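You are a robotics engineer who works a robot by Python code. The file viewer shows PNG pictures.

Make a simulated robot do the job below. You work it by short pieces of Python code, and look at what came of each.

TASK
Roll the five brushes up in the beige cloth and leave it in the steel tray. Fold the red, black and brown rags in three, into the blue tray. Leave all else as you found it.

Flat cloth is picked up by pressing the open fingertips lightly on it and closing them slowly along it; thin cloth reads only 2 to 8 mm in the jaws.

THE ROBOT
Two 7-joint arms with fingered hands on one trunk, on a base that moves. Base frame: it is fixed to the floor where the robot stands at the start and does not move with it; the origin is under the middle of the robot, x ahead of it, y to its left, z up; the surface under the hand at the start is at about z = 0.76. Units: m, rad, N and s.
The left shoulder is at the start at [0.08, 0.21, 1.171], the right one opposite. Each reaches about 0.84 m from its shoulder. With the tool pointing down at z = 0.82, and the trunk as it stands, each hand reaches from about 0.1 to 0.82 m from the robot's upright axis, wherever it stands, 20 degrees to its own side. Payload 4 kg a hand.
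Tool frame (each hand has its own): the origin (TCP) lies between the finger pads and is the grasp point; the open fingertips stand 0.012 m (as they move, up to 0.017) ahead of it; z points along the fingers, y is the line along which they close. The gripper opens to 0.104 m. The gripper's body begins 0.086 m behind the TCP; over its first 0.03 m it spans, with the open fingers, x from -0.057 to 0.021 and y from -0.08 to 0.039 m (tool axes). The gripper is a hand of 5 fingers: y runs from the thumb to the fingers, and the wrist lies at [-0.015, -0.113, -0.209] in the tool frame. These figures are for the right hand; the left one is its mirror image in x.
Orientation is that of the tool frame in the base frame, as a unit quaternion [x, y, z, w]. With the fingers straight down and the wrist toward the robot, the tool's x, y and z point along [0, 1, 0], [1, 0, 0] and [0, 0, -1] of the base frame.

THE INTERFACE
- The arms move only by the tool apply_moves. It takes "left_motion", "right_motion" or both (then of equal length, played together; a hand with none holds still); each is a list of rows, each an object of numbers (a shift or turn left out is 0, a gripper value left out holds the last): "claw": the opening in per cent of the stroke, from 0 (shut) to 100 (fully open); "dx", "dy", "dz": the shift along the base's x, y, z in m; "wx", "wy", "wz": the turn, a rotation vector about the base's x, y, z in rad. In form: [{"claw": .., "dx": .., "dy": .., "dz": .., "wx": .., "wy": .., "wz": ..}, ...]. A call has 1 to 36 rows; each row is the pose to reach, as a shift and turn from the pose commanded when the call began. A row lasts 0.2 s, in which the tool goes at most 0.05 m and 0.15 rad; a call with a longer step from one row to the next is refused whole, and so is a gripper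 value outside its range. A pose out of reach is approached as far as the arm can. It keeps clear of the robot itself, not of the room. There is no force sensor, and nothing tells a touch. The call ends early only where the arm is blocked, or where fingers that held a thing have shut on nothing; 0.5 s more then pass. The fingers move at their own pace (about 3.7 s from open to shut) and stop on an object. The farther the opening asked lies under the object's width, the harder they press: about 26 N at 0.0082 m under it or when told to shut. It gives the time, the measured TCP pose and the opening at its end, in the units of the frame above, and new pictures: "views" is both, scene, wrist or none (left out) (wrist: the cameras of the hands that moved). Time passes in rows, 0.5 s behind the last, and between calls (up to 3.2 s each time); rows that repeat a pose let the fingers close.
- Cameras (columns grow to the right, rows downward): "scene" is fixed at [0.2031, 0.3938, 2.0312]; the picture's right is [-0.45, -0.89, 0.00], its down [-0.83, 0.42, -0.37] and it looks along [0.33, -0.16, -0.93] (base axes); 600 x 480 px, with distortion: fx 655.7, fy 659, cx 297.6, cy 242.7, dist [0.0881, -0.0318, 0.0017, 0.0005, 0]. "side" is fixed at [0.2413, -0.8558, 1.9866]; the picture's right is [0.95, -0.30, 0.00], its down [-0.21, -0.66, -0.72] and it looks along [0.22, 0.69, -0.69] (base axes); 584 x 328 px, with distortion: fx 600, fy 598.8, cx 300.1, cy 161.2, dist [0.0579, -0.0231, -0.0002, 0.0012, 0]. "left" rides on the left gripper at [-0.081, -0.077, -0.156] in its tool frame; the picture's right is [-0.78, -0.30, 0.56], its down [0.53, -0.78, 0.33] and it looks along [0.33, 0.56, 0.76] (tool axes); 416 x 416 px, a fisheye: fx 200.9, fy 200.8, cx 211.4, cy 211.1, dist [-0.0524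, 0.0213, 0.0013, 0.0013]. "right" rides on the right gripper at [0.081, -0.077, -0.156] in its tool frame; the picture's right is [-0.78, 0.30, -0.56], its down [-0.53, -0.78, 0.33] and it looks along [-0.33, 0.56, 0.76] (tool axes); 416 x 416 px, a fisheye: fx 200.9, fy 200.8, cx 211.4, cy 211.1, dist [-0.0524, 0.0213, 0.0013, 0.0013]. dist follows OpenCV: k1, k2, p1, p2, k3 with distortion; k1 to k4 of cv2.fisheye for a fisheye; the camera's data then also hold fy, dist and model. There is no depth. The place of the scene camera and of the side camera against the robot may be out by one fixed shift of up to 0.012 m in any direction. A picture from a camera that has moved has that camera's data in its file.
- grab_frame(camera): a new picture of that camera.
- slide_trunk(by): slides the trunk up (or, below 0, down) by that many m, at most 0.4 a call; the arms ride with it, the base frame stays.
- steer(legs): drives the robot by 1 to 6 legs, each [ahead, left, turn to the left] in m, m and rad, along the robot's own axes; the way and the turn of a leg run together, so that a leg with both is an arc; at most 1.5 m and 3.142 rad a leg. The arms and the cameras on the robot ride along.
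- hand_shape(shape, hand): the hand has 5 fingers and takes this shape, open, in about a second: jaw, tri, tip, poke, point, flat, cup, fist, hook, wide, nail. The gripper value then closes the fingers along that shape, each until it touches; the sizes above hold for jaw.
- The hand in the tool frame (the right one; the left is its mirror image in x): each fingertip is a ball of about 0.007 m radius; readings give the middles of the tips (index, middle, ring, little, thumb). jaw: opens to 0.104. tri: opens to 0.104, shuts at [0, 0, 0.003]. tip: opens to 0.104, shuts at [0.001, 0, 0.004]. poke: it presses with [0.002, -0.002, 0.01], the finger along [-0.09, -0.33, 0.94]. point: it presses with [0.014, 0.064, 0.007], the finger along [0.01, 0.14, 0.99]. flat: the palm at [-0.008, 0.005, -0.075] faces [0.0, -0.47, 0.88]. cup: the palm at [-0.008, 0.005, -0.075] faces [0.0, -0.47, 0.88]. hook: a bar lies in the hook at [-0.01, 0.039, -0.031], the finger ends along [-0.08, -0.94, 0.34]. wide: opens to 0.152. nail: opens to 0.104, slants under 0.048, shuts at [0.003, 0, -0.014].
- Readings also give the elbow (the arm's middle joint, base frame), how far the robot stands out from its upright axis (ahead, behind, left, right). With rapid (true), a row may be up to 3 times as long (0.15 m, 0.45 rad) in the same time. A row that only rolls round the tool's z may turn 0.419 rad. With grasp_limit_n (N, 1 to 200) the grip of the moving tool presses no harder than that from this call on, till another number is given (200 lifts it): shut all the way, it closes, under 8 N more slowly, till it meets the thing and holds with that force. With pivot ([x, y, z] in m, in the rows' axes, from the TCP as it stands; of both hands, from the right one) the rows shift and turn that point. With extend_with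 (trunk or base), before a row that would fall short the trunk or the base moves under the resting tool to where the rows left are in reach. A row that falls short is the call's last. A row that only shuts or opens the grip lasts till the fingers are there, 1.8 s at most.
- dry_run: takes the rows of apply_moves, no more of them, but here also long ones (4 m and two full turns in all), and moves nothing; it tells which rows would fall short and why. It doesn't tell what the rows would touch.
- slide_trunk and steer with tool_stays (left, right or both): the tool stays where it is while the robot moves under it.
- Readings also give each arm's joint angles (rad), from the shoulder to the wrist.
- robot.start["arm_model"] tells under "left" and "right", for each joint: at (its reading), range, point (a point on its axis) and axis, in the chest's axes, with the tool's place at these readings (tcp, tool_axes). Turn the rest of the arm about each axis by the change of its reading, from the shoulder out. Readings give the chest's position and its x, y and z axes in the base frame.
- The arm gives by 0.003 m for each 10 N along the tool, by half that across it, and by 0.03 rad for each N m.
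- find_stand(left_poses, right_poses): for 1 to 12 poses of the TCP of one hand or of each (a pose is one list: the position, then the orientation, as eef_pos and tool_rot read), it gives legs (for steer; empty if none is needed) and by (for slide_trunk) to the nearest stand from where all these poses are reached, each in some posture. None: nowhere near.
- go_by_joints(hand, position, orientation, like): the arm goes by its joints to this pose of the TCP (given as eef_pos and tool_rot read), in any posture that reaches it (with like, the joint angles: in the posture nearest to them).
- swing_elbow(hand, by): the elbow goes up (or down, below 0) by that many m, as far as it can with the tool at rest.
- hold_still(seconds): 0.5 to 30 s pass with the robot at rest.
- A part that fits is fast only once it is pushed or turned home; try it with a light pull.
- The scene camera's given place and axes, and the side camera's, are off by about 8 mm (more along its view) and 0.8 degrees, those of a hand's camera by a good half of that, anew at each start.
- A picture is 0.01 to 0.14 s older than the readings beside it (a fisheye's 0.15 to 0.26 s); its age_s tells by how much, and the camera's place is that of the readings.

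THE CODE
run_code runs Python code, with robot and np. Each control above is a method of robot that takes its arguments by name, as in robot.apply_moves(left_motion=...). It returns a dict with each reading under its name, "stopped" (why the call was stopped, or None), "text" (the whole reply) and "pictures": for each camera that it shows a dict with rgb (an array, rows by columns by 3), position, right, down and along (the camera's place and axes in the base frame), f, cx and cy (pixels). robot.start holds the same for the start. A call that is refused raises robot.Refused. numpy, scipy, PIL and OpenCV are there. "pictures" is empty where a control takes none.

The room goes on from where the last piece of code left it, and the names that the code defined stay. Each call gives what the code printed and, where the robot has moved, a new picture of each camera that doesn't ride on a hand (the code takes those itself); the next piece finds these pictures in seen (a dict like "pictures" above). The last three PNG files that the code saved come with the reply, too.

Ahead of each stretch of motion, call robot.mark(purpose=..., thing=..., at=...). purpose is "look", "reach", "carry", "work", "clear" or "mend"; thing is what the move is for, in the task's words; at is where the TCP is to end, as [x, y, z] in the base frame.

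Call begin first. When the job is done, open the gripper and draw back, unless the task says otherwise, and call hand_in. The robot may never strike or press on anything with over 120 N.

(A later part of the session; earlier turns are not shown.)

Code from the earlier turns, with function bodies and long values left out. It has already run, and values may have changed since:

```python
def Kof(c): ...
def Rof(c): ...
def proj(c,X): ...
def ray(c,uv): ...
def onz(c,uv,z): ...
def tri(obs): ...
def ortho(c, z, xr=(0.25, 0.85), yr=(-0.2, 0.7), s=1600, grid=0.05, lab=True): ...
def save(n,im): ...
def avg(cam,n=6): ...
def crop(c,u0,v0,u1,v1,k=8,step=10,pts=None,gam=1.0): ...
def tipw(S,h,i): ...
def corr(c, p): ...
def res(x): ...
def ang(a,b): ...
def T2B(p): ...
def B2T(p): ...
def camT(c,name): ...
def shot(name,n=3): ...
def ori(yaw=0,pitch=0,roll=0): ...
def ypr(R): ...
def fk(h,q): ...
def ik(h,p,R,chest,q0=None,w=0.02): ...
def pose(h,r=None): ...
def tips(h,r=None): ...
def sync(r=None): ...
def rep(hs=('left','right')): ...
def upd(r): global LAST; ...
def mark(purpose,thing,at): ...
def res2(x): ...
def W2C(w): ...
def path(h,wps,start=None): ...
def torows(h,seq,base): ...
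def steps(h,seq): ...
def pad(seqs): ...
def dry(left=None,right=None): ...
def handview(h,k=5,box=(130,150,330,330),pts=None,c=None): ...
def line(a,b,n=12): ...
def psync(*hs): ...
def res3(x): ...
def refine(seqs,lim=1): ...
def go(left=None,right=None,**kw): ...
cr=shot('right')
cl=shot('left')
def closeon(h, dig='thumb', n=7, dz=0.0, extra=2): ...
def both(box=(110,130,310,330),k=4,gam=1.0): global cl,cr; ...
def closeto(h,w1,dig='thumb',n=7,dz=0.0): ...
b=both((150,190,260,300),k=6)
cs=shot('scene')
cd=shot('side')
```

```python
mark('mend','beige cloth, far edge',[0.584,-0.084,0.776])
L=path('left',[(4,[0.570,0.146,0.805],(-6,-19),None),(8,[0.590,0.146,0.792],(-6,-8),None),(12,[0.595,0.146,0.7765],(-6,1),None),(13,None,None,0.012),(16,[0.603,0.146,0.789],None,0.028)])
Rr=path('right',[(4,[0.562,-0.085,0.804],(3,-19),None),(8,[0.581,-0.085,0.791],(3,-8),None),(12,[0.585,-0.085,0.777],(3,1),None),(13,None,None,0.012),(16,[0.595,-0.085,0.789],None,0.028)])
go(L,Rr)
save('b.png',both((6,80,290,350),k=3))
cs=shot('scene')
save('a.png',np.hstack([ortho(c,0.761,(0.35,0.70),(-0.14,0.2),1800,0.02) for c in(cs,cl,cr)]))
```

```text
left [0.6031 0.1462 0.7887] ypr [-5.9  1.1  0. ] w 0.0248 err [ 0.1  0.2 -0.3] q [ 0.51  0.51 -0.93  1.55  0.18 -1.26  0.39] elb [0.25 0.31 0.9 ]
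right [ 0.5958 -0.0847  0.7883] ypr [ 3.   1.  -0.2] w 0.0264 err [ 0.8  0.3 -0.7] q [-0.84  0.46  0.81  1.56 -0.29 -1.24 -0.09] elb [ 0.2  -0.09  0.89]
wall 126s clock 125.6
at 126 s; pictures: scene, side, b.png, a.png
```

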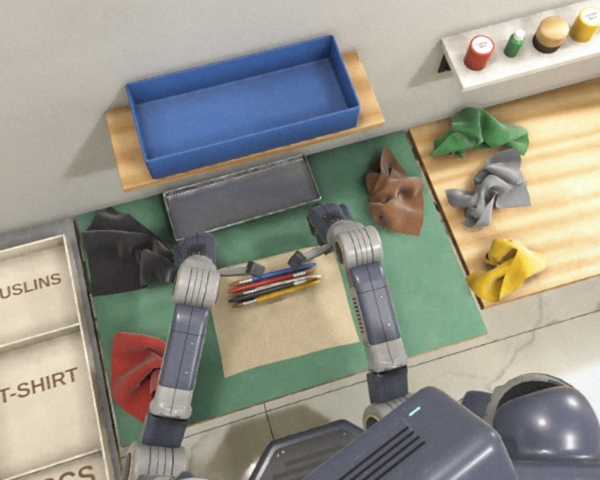

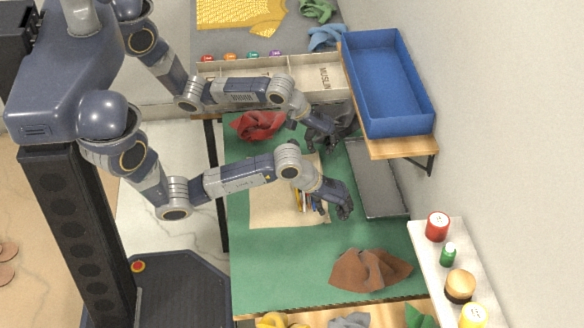

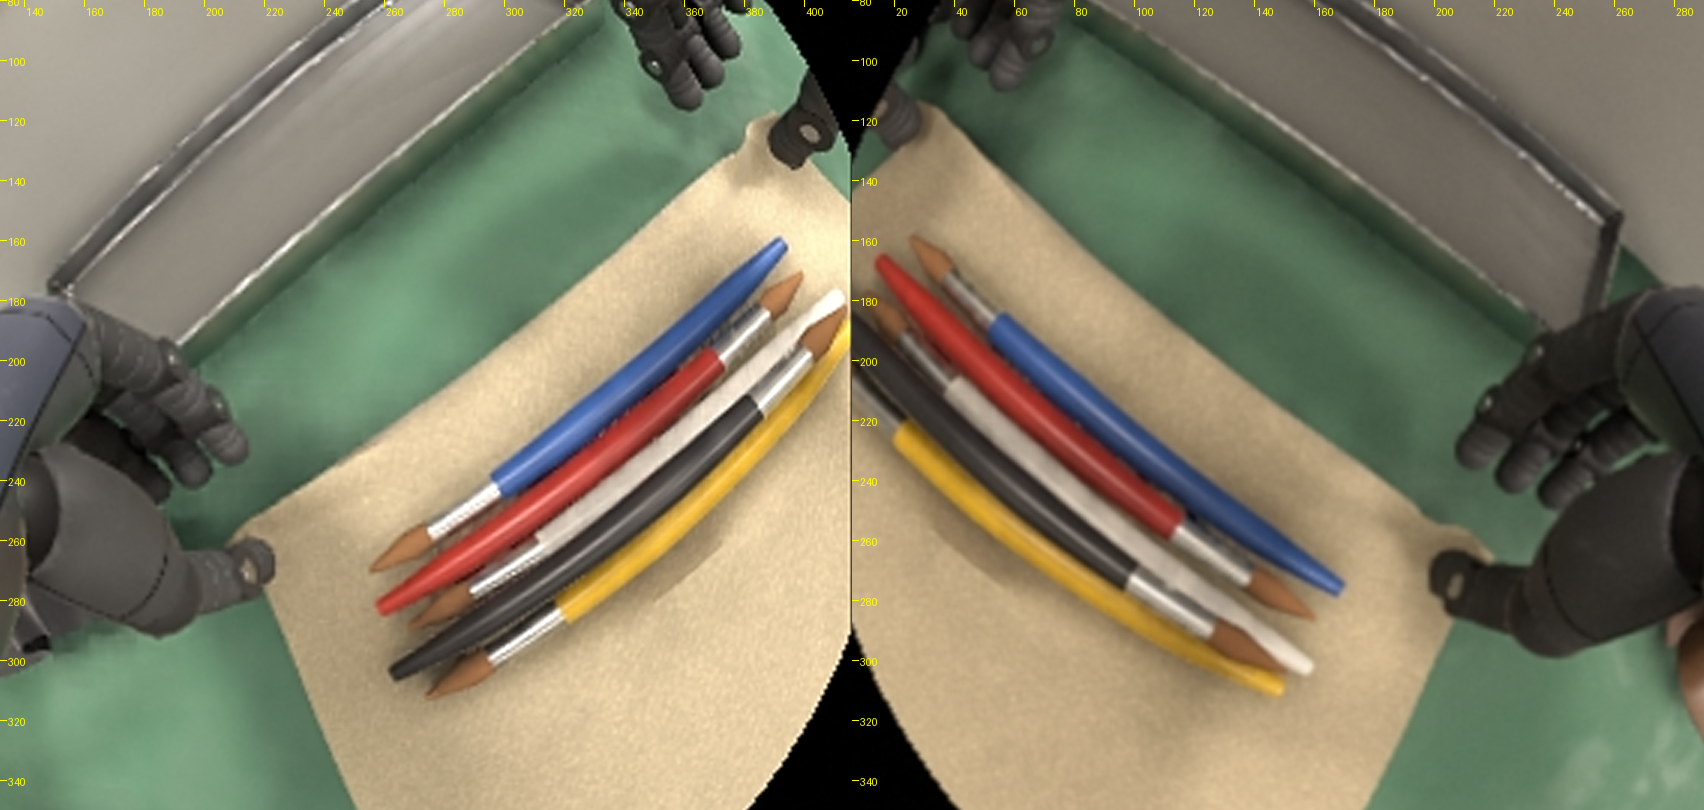

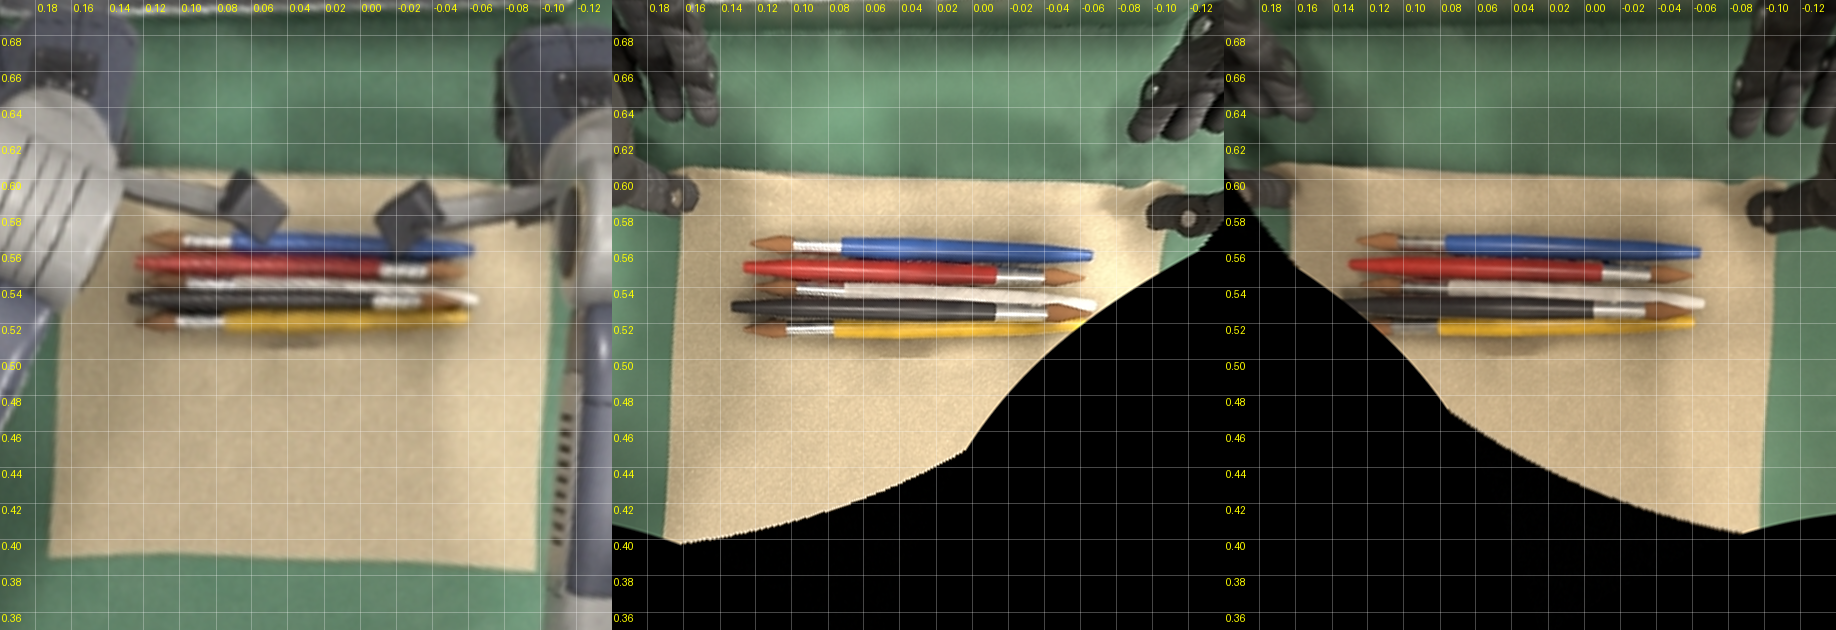

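```python
mark('mend','beige cloth, far edge',[0.589,-0.085,0.769])
go(path('left',[(5,[0.597,0.146,0.7688],(-4,3),0.023)]),path('right',[(5,[0.589,-0.085,0.7695],(1,3),0.023)]),grasp_limit_n=20)
print(tips('left')[[0,1,4]],tips('right')[[0,1,4]])
go(closeto('left',0.0,'fingers',6,0.001),closeto('right',0.0,'fingers',6,0.001))
print(tips('left')[[0,1,4]],tips('right')[[0,1,4]])
b=both((150,190,260,300),k=6)
save('b.png',np.vstack([b,np.hstack([crop(cl,306,70,416,180,k=6),crop(cr,6,70,116,180,k=6)])]))
```

```text
left [0.5984 0.1456 0.7717] ypr [-4.3  2.4  0.1] w 0.0229 err [ 1.4 -0.4  2.9] q [ 0.5   0.48 -0.93  1.52  0.15 -1.25  0.42] elb [0.24 0.31 0.9 ]
right [ 0.5905 -0.0843  0.7725] ypr [1.  2.5 0. ] w 0.0239 err [1.5 0.7 3. ] q [-0.85  0.44  0.82  1.52 -0.31 -1.22 -0.04] elb [ 0.2  -0.09  0.89]
wall 5s clock 127.1
[[0.6168 0.1379 0.7674]
 [0.6183 0.1556 0.7673]
 [0.578  0.1475 0.7699]] [[ 0.6085 -0.0785  0.7678]
 [ 0.6099 -0.0953  0.7682]
 [ 0.5702 -0.0847  0.7709]]
left [0.6084 0.1451 0.7706] ypr [-4.3  3.   0.1] w 0.0077 err [-0.1 -0.1  0.8] q [ 0.47  0.52 -0.92  1.47  0.18 -1.24  0.42] elb [0.25 0.31 0.9 ]
right [ 0.6012 -0.0839  0.7717] ypr [ 1.1  2.9 -0.1] w 0.0077 err [0.7 0.9 1.2] q [-0.81  0.48  0.81  1.48 -0.32 -1.21 -0.05] elb [ 0.21 -0.09  0.9 ]
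wall 26s clock 128.7
[[0.6179 0.1387 0.7674]
 [0.6159 0.1557 0.7679]
 [0.6081 0.144  0.7718]] [[ 0.6103 -0.078   0.7686]
 [ 0.6081 -0.0951  0.7688]
 [ 0.5995 -0.0831  0.7725]]
at 130 s; pictures: scene, side, b.png
```

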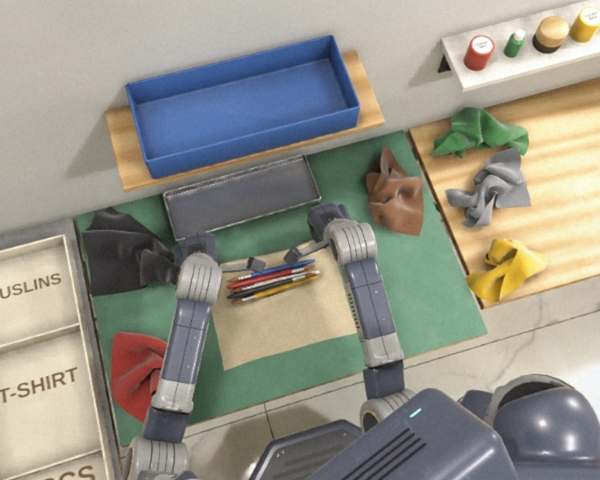

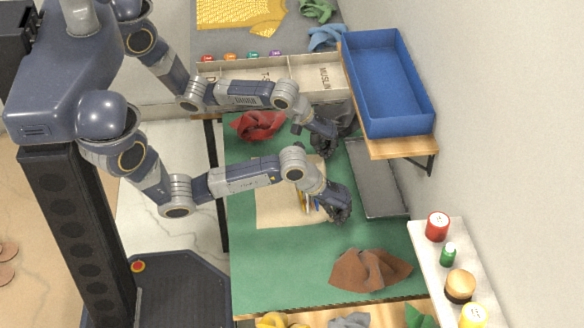

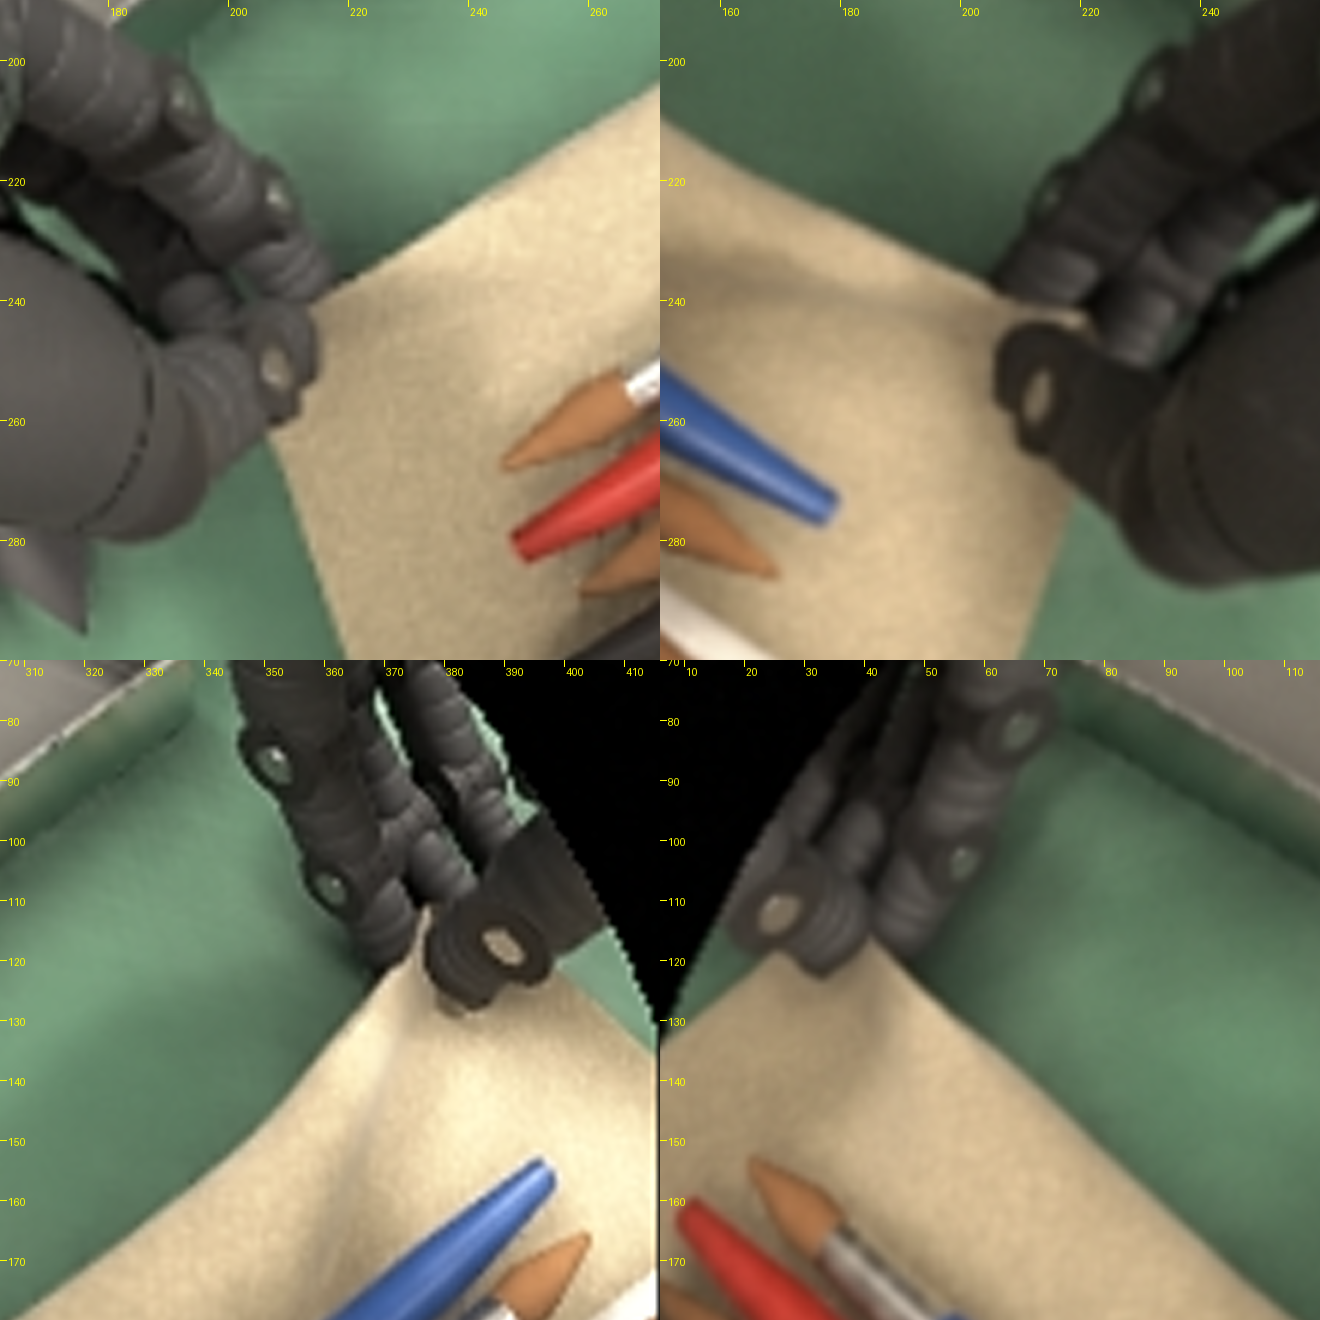

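```python
cs=shot('scene')
def tri3(z=0.763,xr=(0.35,0.70),yr=(-0.14,0.2),s=1800): return np.hstack([ortho(c,z,xr,yr,s,0.02) for c in(cs,cl,cr)])
save('a.png',tri3(0.766))
```

```text
at 130 s; pictures: a.png
```

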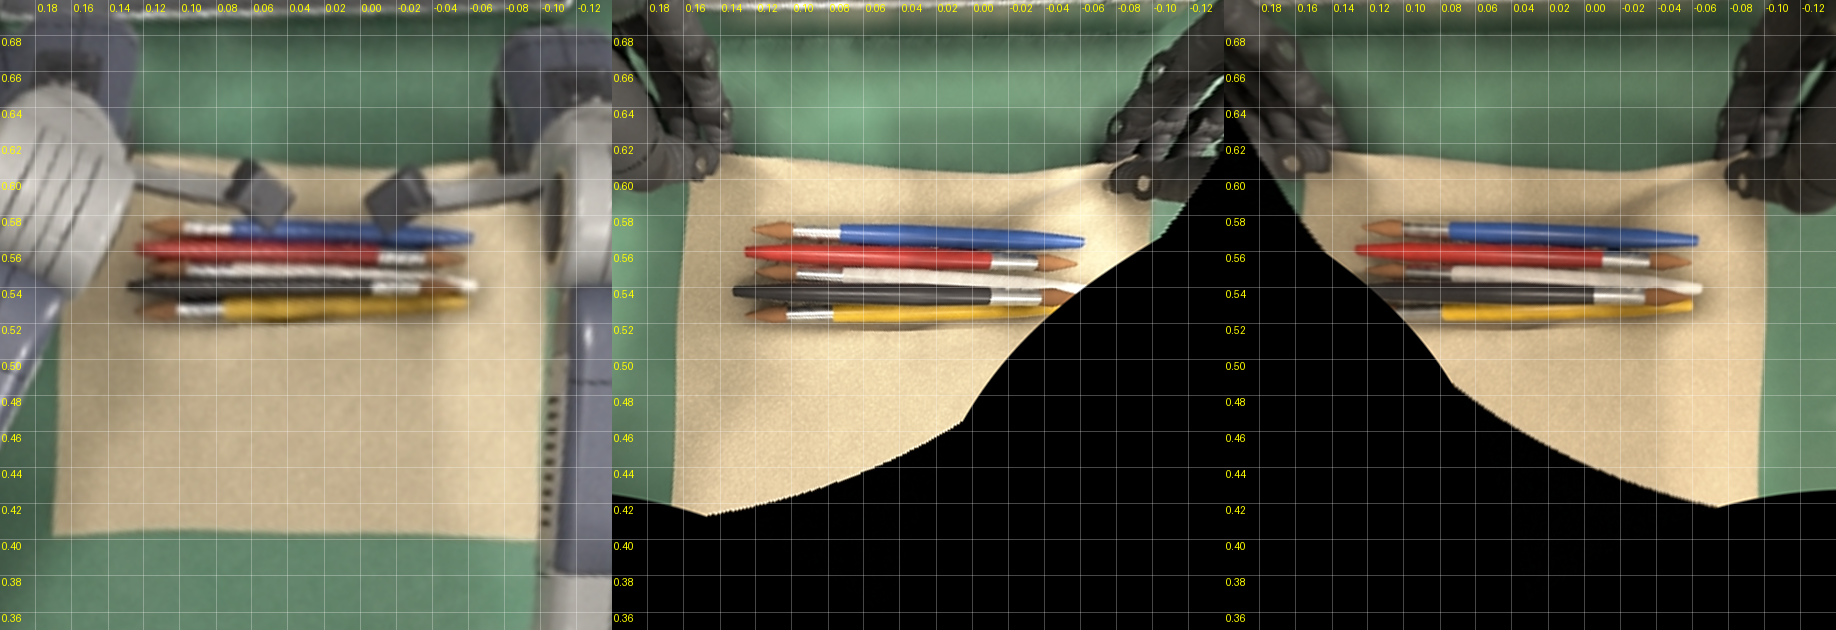

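```python
mark('mend','beige cloth, far edge',[0.535,-0.087,0.805])
L=path('left',[(4,[0.600,0.146,0.798],(-4,-4),None),(8,[0.572,0.148,0.820],(-4,-12),None),(13,[0.540,0.148,0.806],(-4,-15),None)])
Rr=path('right',[(4,[0.594,-0.085,0.798],(1,-4),None),(8,[0.566,-0.087,0.820],(1,-12),None),(13,[0.534,-0.087,0.806],(1,-15),None)])
go(L,Rr)
save('b.png',both((6,80,290,350),k=3))
cd=shot('side');cs=shot('scene');save('a.png',np.hstack([crop(cd,260,120,370,240,k=7),crop(cs,190,220,360,340,k=7)]))
```

```text
left [0.5399 0.1483 0.806 ] ypr [ -4.1 -14.8  -0. ] w 0.0025 err [-0.1  0.3 -0. ] q [ 0.79 -0.08 -0.97  1.92 -0.16 -0.97  0.12] elb [0.1  0.22 0.87]
right [ 0.5349 -0.0861  0.8062] ypr [  1.  -14.7   0. ] w 0.0043 err [0.9 0.9 0.2] q [-1.09 -0.03  0.74  1.9  -0.29 -1.03  0.38] elb [ 0.11 -0.2   0.87]
wall 46s clock 132.8
at 133 s; pictures: scene, side, b.png, a.png
```

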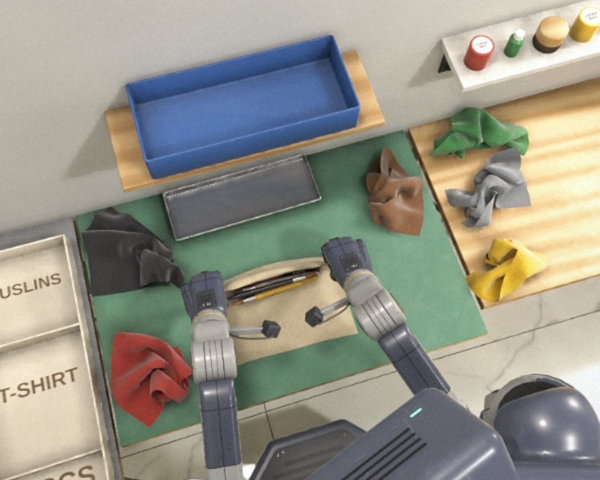

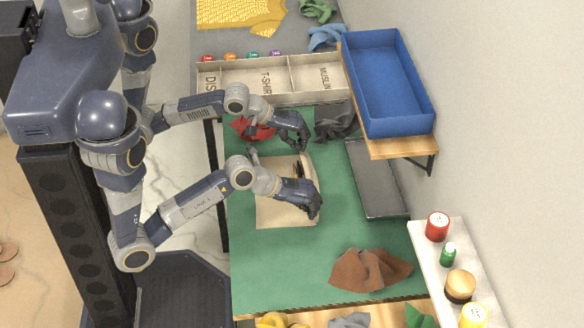

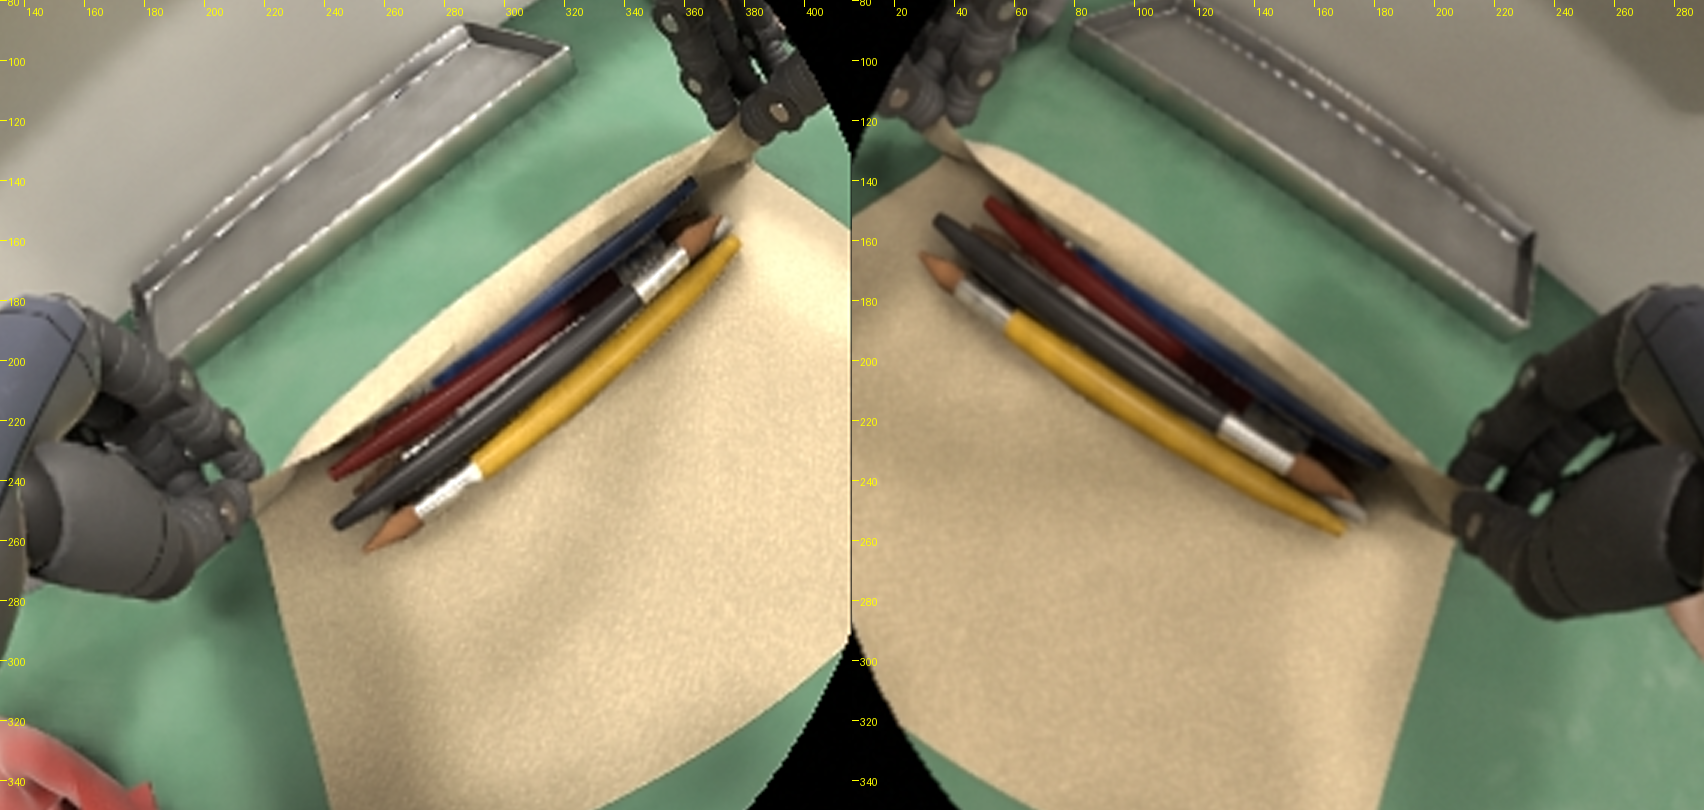

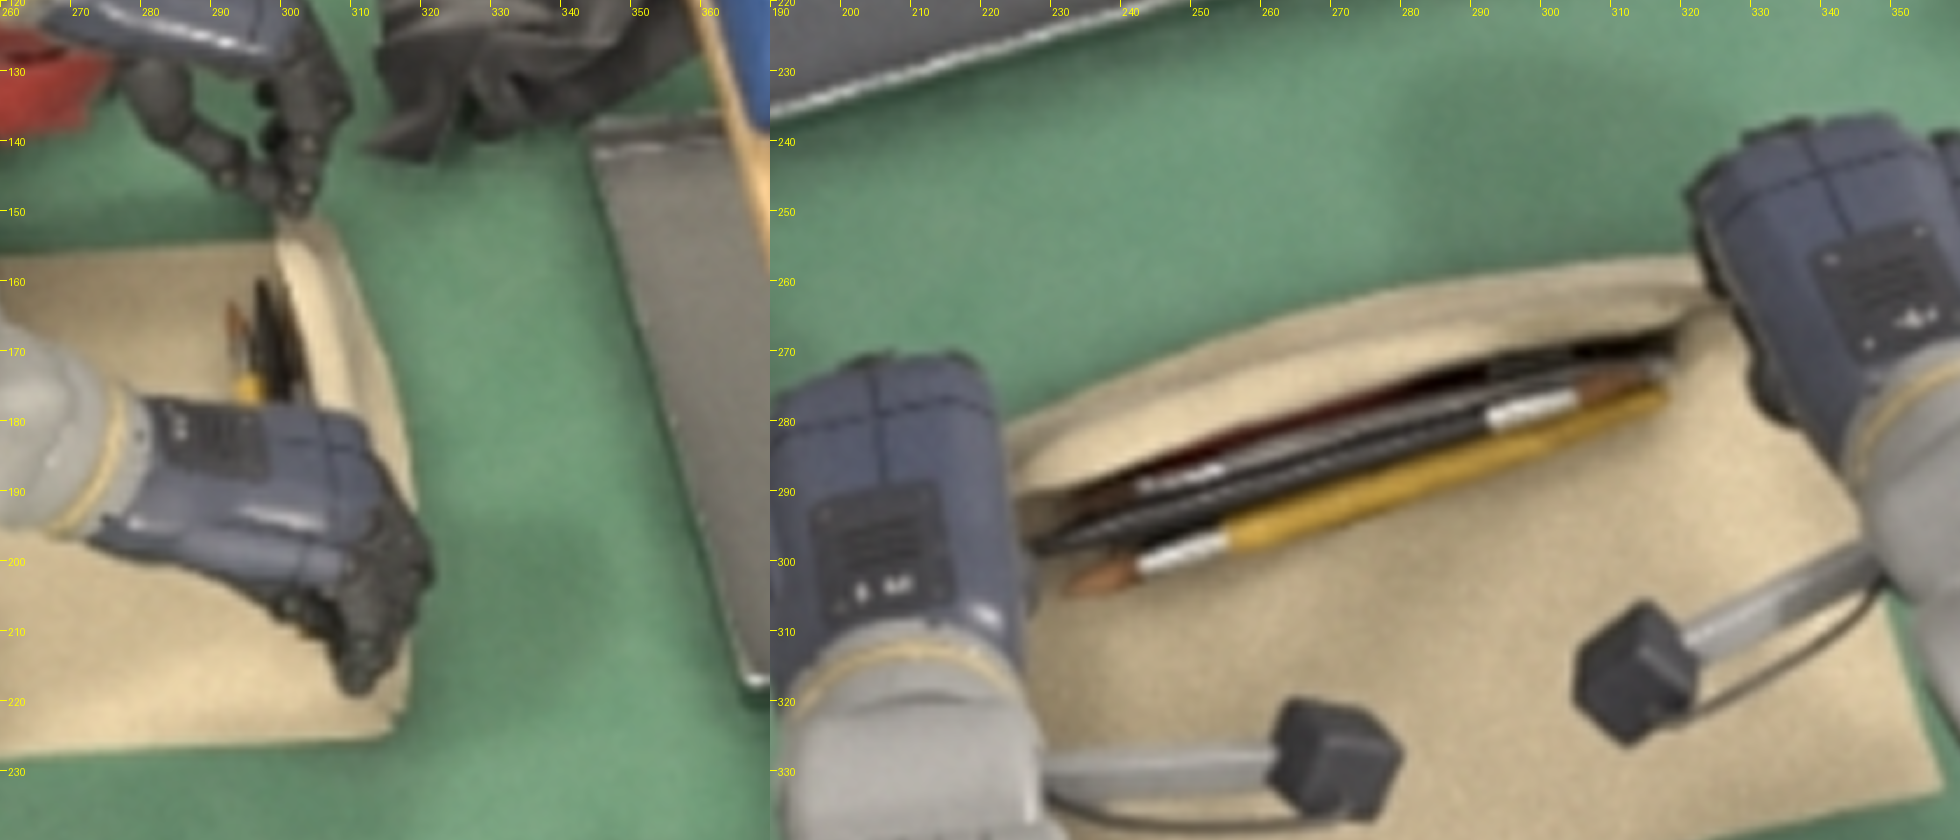

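```python
mark('mend','beige cloth, far edge',[0.52,-0.087,0.778])
L=path('left',[(6,[0.526,0.149,0.7785],(-4,0),None),(7,None,None,0.012),(11,[0.535,0.149,0.797],None,0.03)])
Rr=path('right',[(6,[0.521,-0.087,0.779],(1,0),None),(7,None,None,0.012),(11,[0.530,-0.087,0.797],None,0.03)])
go(L,Rr)
save('b.png',both((6,60,290,330),k=3))
cs=shot('scene');save('a.png',tri3(0.764,(0.45,0.65)))
```

```text
left [0.5352 0.1495 0.7969] ypr [-4.1  0.   0.2] w 0.0282 err [ 0.2  0.5 -0.1] q [ 0.7   0.26 -1.04  1.83  0.02 -1.34  0.34] elb [0.18 0.29 0.88]
right [ 0.5305 -0.0864  0.7965] ypr [ 1.   0.2 -0. ] w 0.0282 err [ 0.5  0.6 -0.5] q [-1.03  0.23  0.84  1.82 -0.25 -1.32  0.1 ] elb [ 0.15 -0.13  0.87]
wall 40s clock 136.1
at 136 s; pictures: scene, side, b.png, a.png
```

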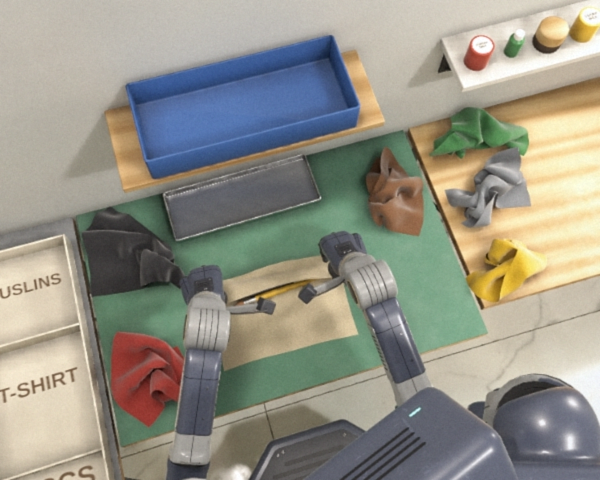

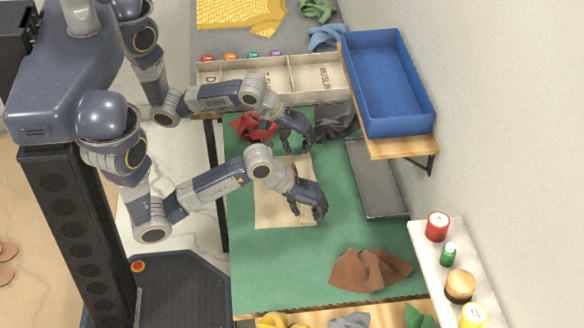

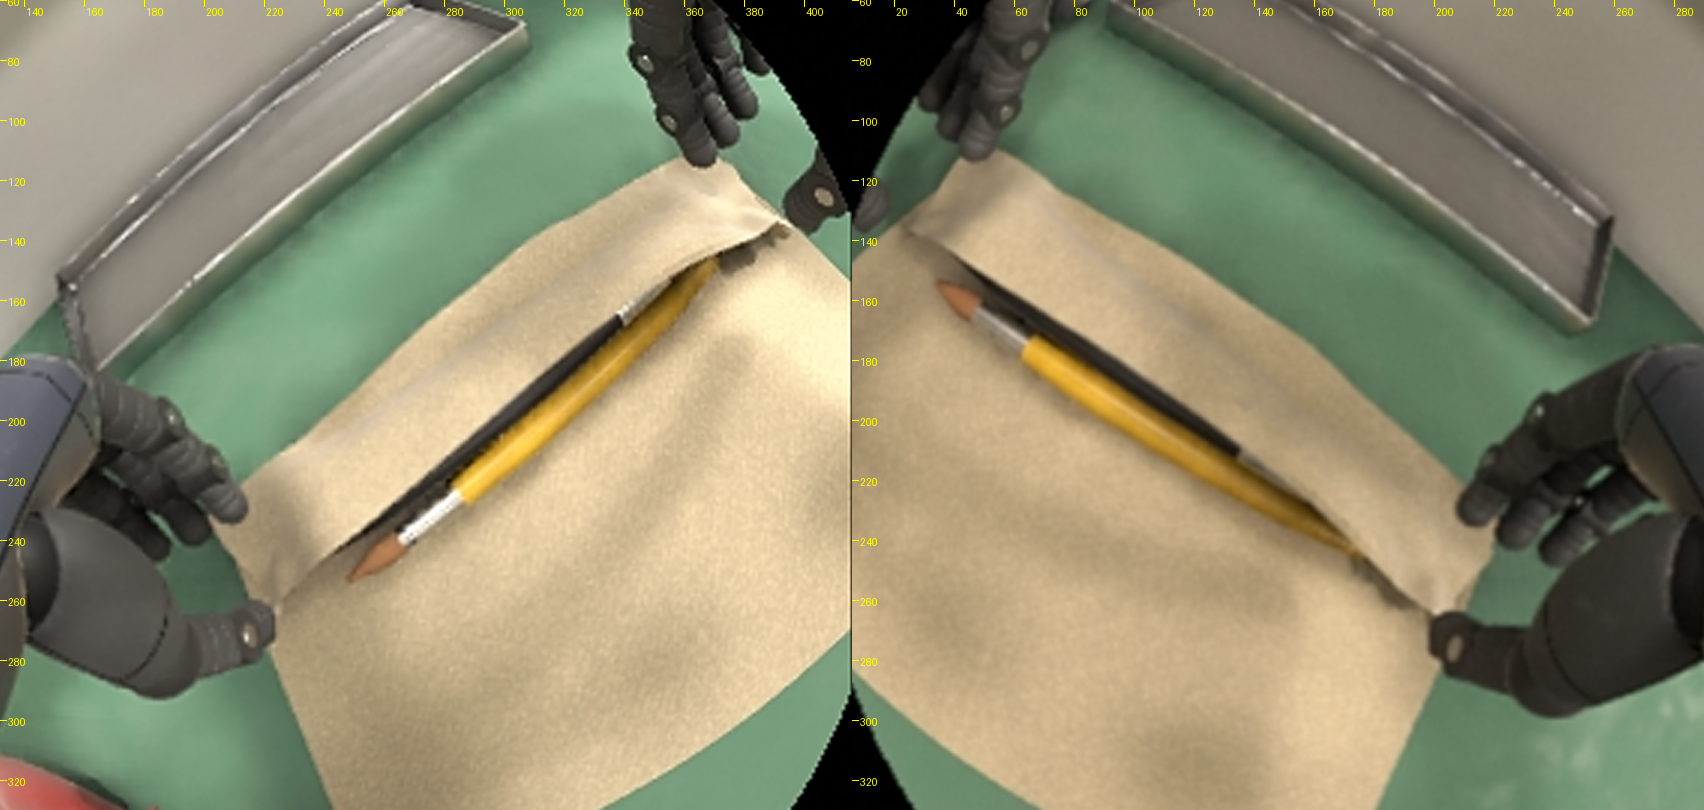

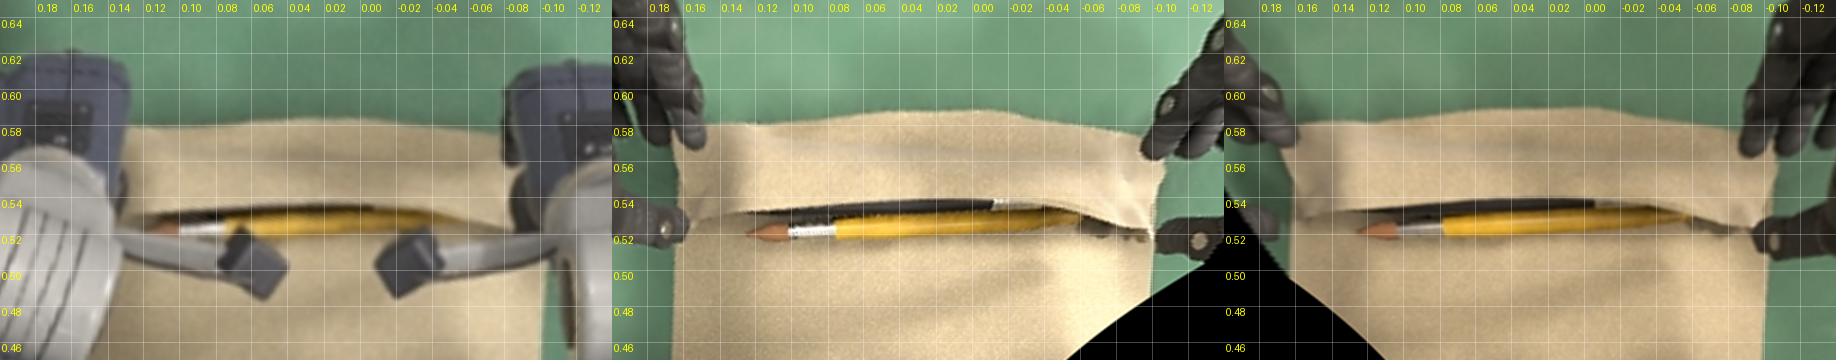

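```python
mark('mend','beige cloth, far edge',[0.558,-0.085,0.77])
go(path('left',[(3,[0.540,0.148,0.788],(-3,1),0.044),(7,[0.540,0.148,0.7695],None,0.044)]),path('right',[(3,[0.535,-0.085,0.788],(1,1),0.044),(7,[0.535,-0.085,0.7703],None,0.044)]))
print(tips('left')[[0,1,4]],tips('right')[[0,1,4]])
go(closeto('left',0.090,'thumb',10),closeto('right',0.090,'thumb',10))
print(tips('left')[[0,1,4]],tips('right')[[0,1,4]])
save('b.png',both((6,60,290,330),k=3))
cs=shot('scene');save('a.png',tri3(0.763,(0.47,0.67)))
```

```text
left [0.5399 0.1479 0.7713] ypr [-3.1  0.6  0.2] w 0.0431 err [-0.1 -0.1  1.8] q [ 0.68  0.24 -1.04  1.75 -0.01 -1.27  0.36] elb [0.17 0.28 0.88]
right [ 0.5357 -0.0841  0.7722] ypr [1.1 0.7 0. ] w 0.0434 err [0.7 0.9 1.9] q [-1.02  0.22  0.84  1.74 -0.24 -1.25  0.12] elb [ 0.15 -0.14  0.87]
wall 12s clock 137.8
[[0.5687 0.1403 0.7664]
 [0.5695 0.1571 0.767 ]
 [0.5093 0.1491 0.7681]] [[ 0.5649 -0.0775  0.7684]
 [ 0.5652 -0.0938  0.7678]
 [ 0.5054 -0.0842  0.7705]]
left [0.5628 0.1476 0.7707] ypr [-3.   0.6  0.3] w 0.0915 err [-0.1  0.8  1.2] q [ 0.62  0.34 -1.01  1.67  0.04 -1.26  0.41] elb [0.2  0.3  0.88]
right [ 0.5592 -0.0831  0.7719] ypr [ 1.1  0.6 -0.2] w 0.0918 err [1.2 1.5 1.6] q [-0.96  0.3   0.83  1.66 -0.27 -1.22  0.05] elb [ 0.17 -0.12  0.88]
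wall 22s clock 140.2
[[0.614  0.1392 0.7659]
 [0.6192 0.1554 0.7661]
 [0.5105 0.1506 0.7684]] [[ 0.6107 -0.0757  0.7671]
 [ 0.6137 -0.0927  0.7688]
 [ 0.5068 -0.0839  0.7696]]
at 140 s; pictures: scene, side, b.png, a.png
```

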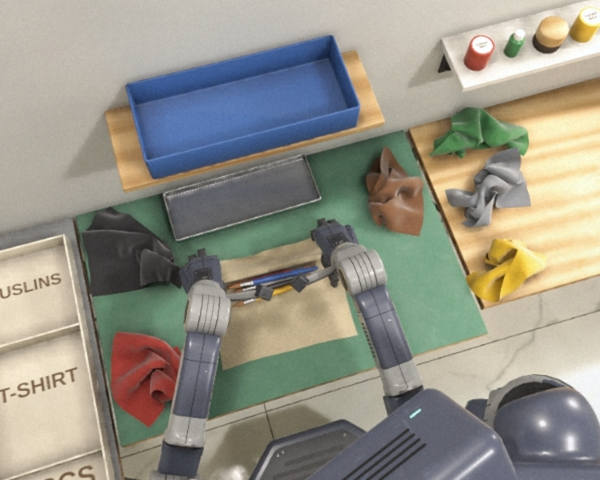

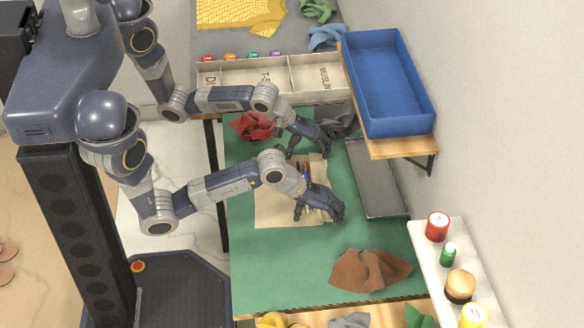

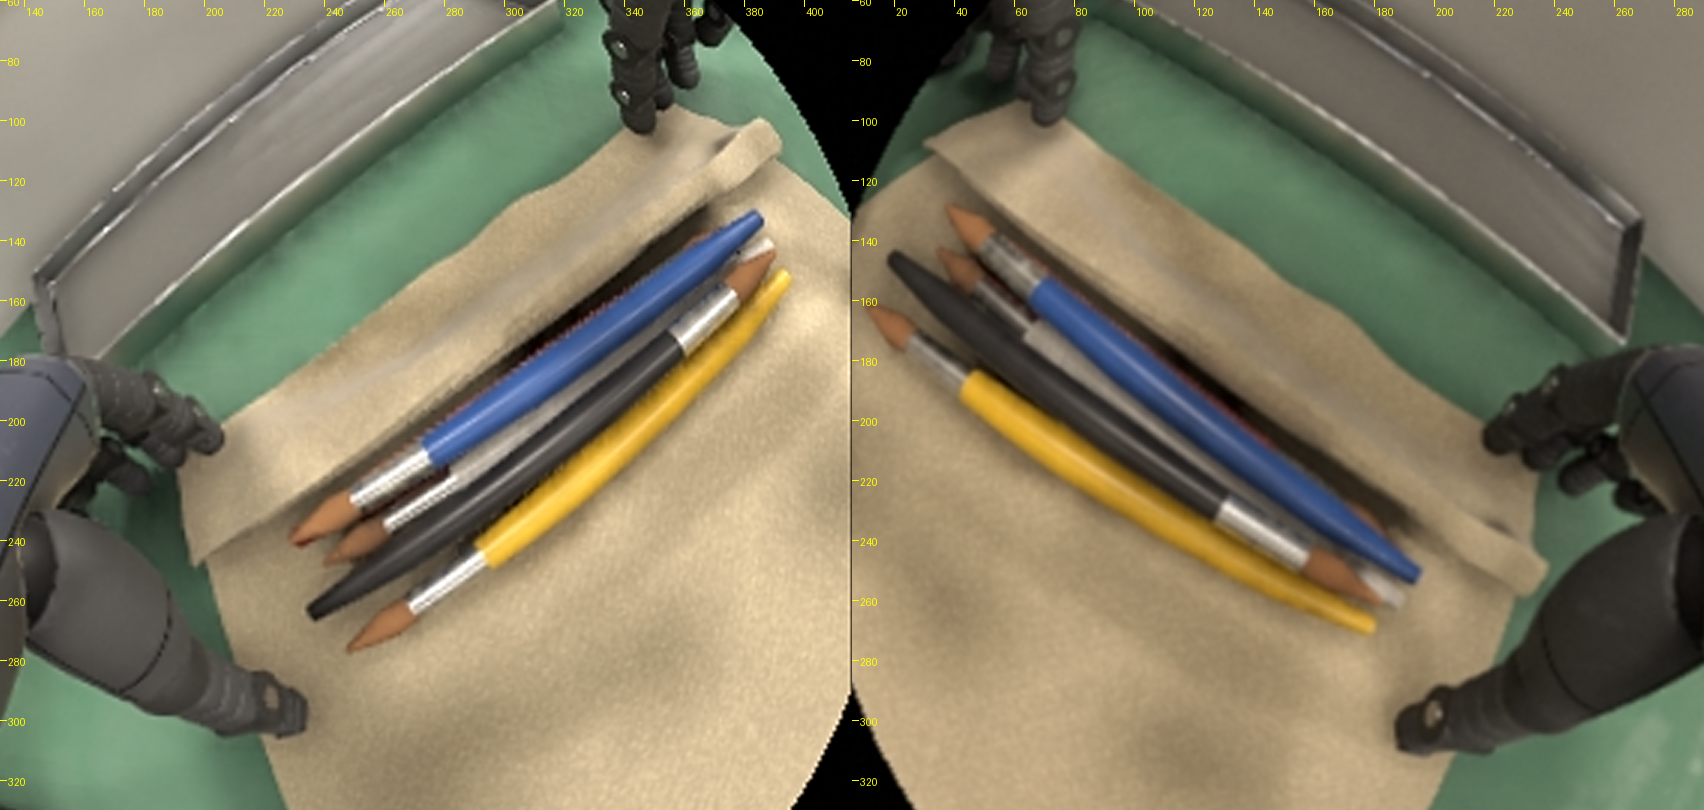

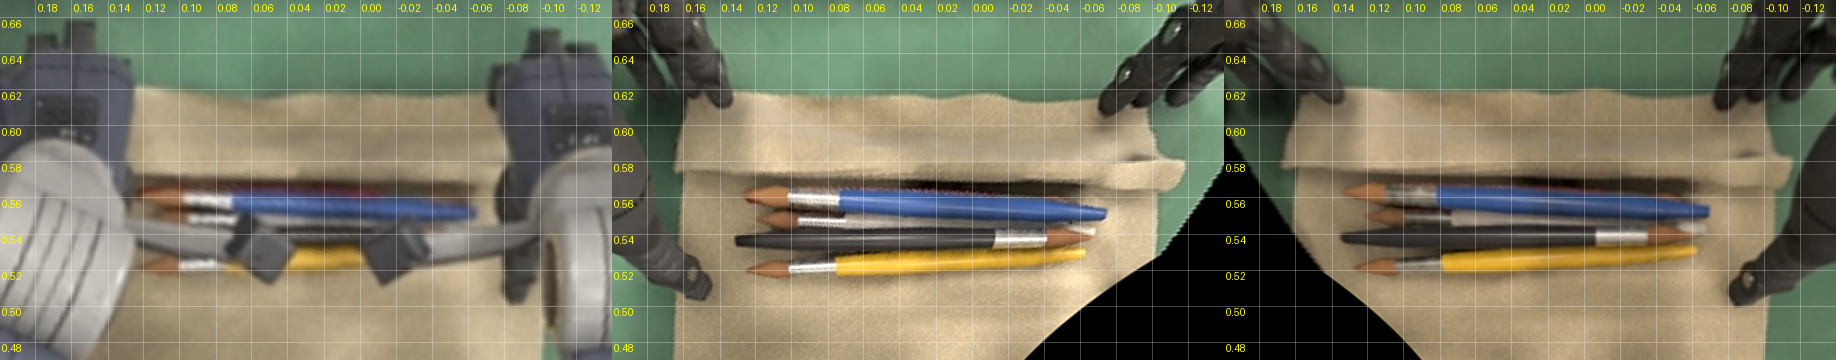

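```python
cl=shot('left',6);cr=shot('right',6);cd=shot('side',6)
save('b.png',np.vstack([np.hstack([crop(cl,170,185,260,275,k=7),crop(cr,170,185,260,275,k=7)]),np.hstack([crop(cr,10,75,100,165,k=7),crop(cl,320,75,410,165,k=7)])]))
save('a.png',crop(cd,290,140,350,235,k=10))
```

```text
at 140 s; pictures: b.png, a.png
```

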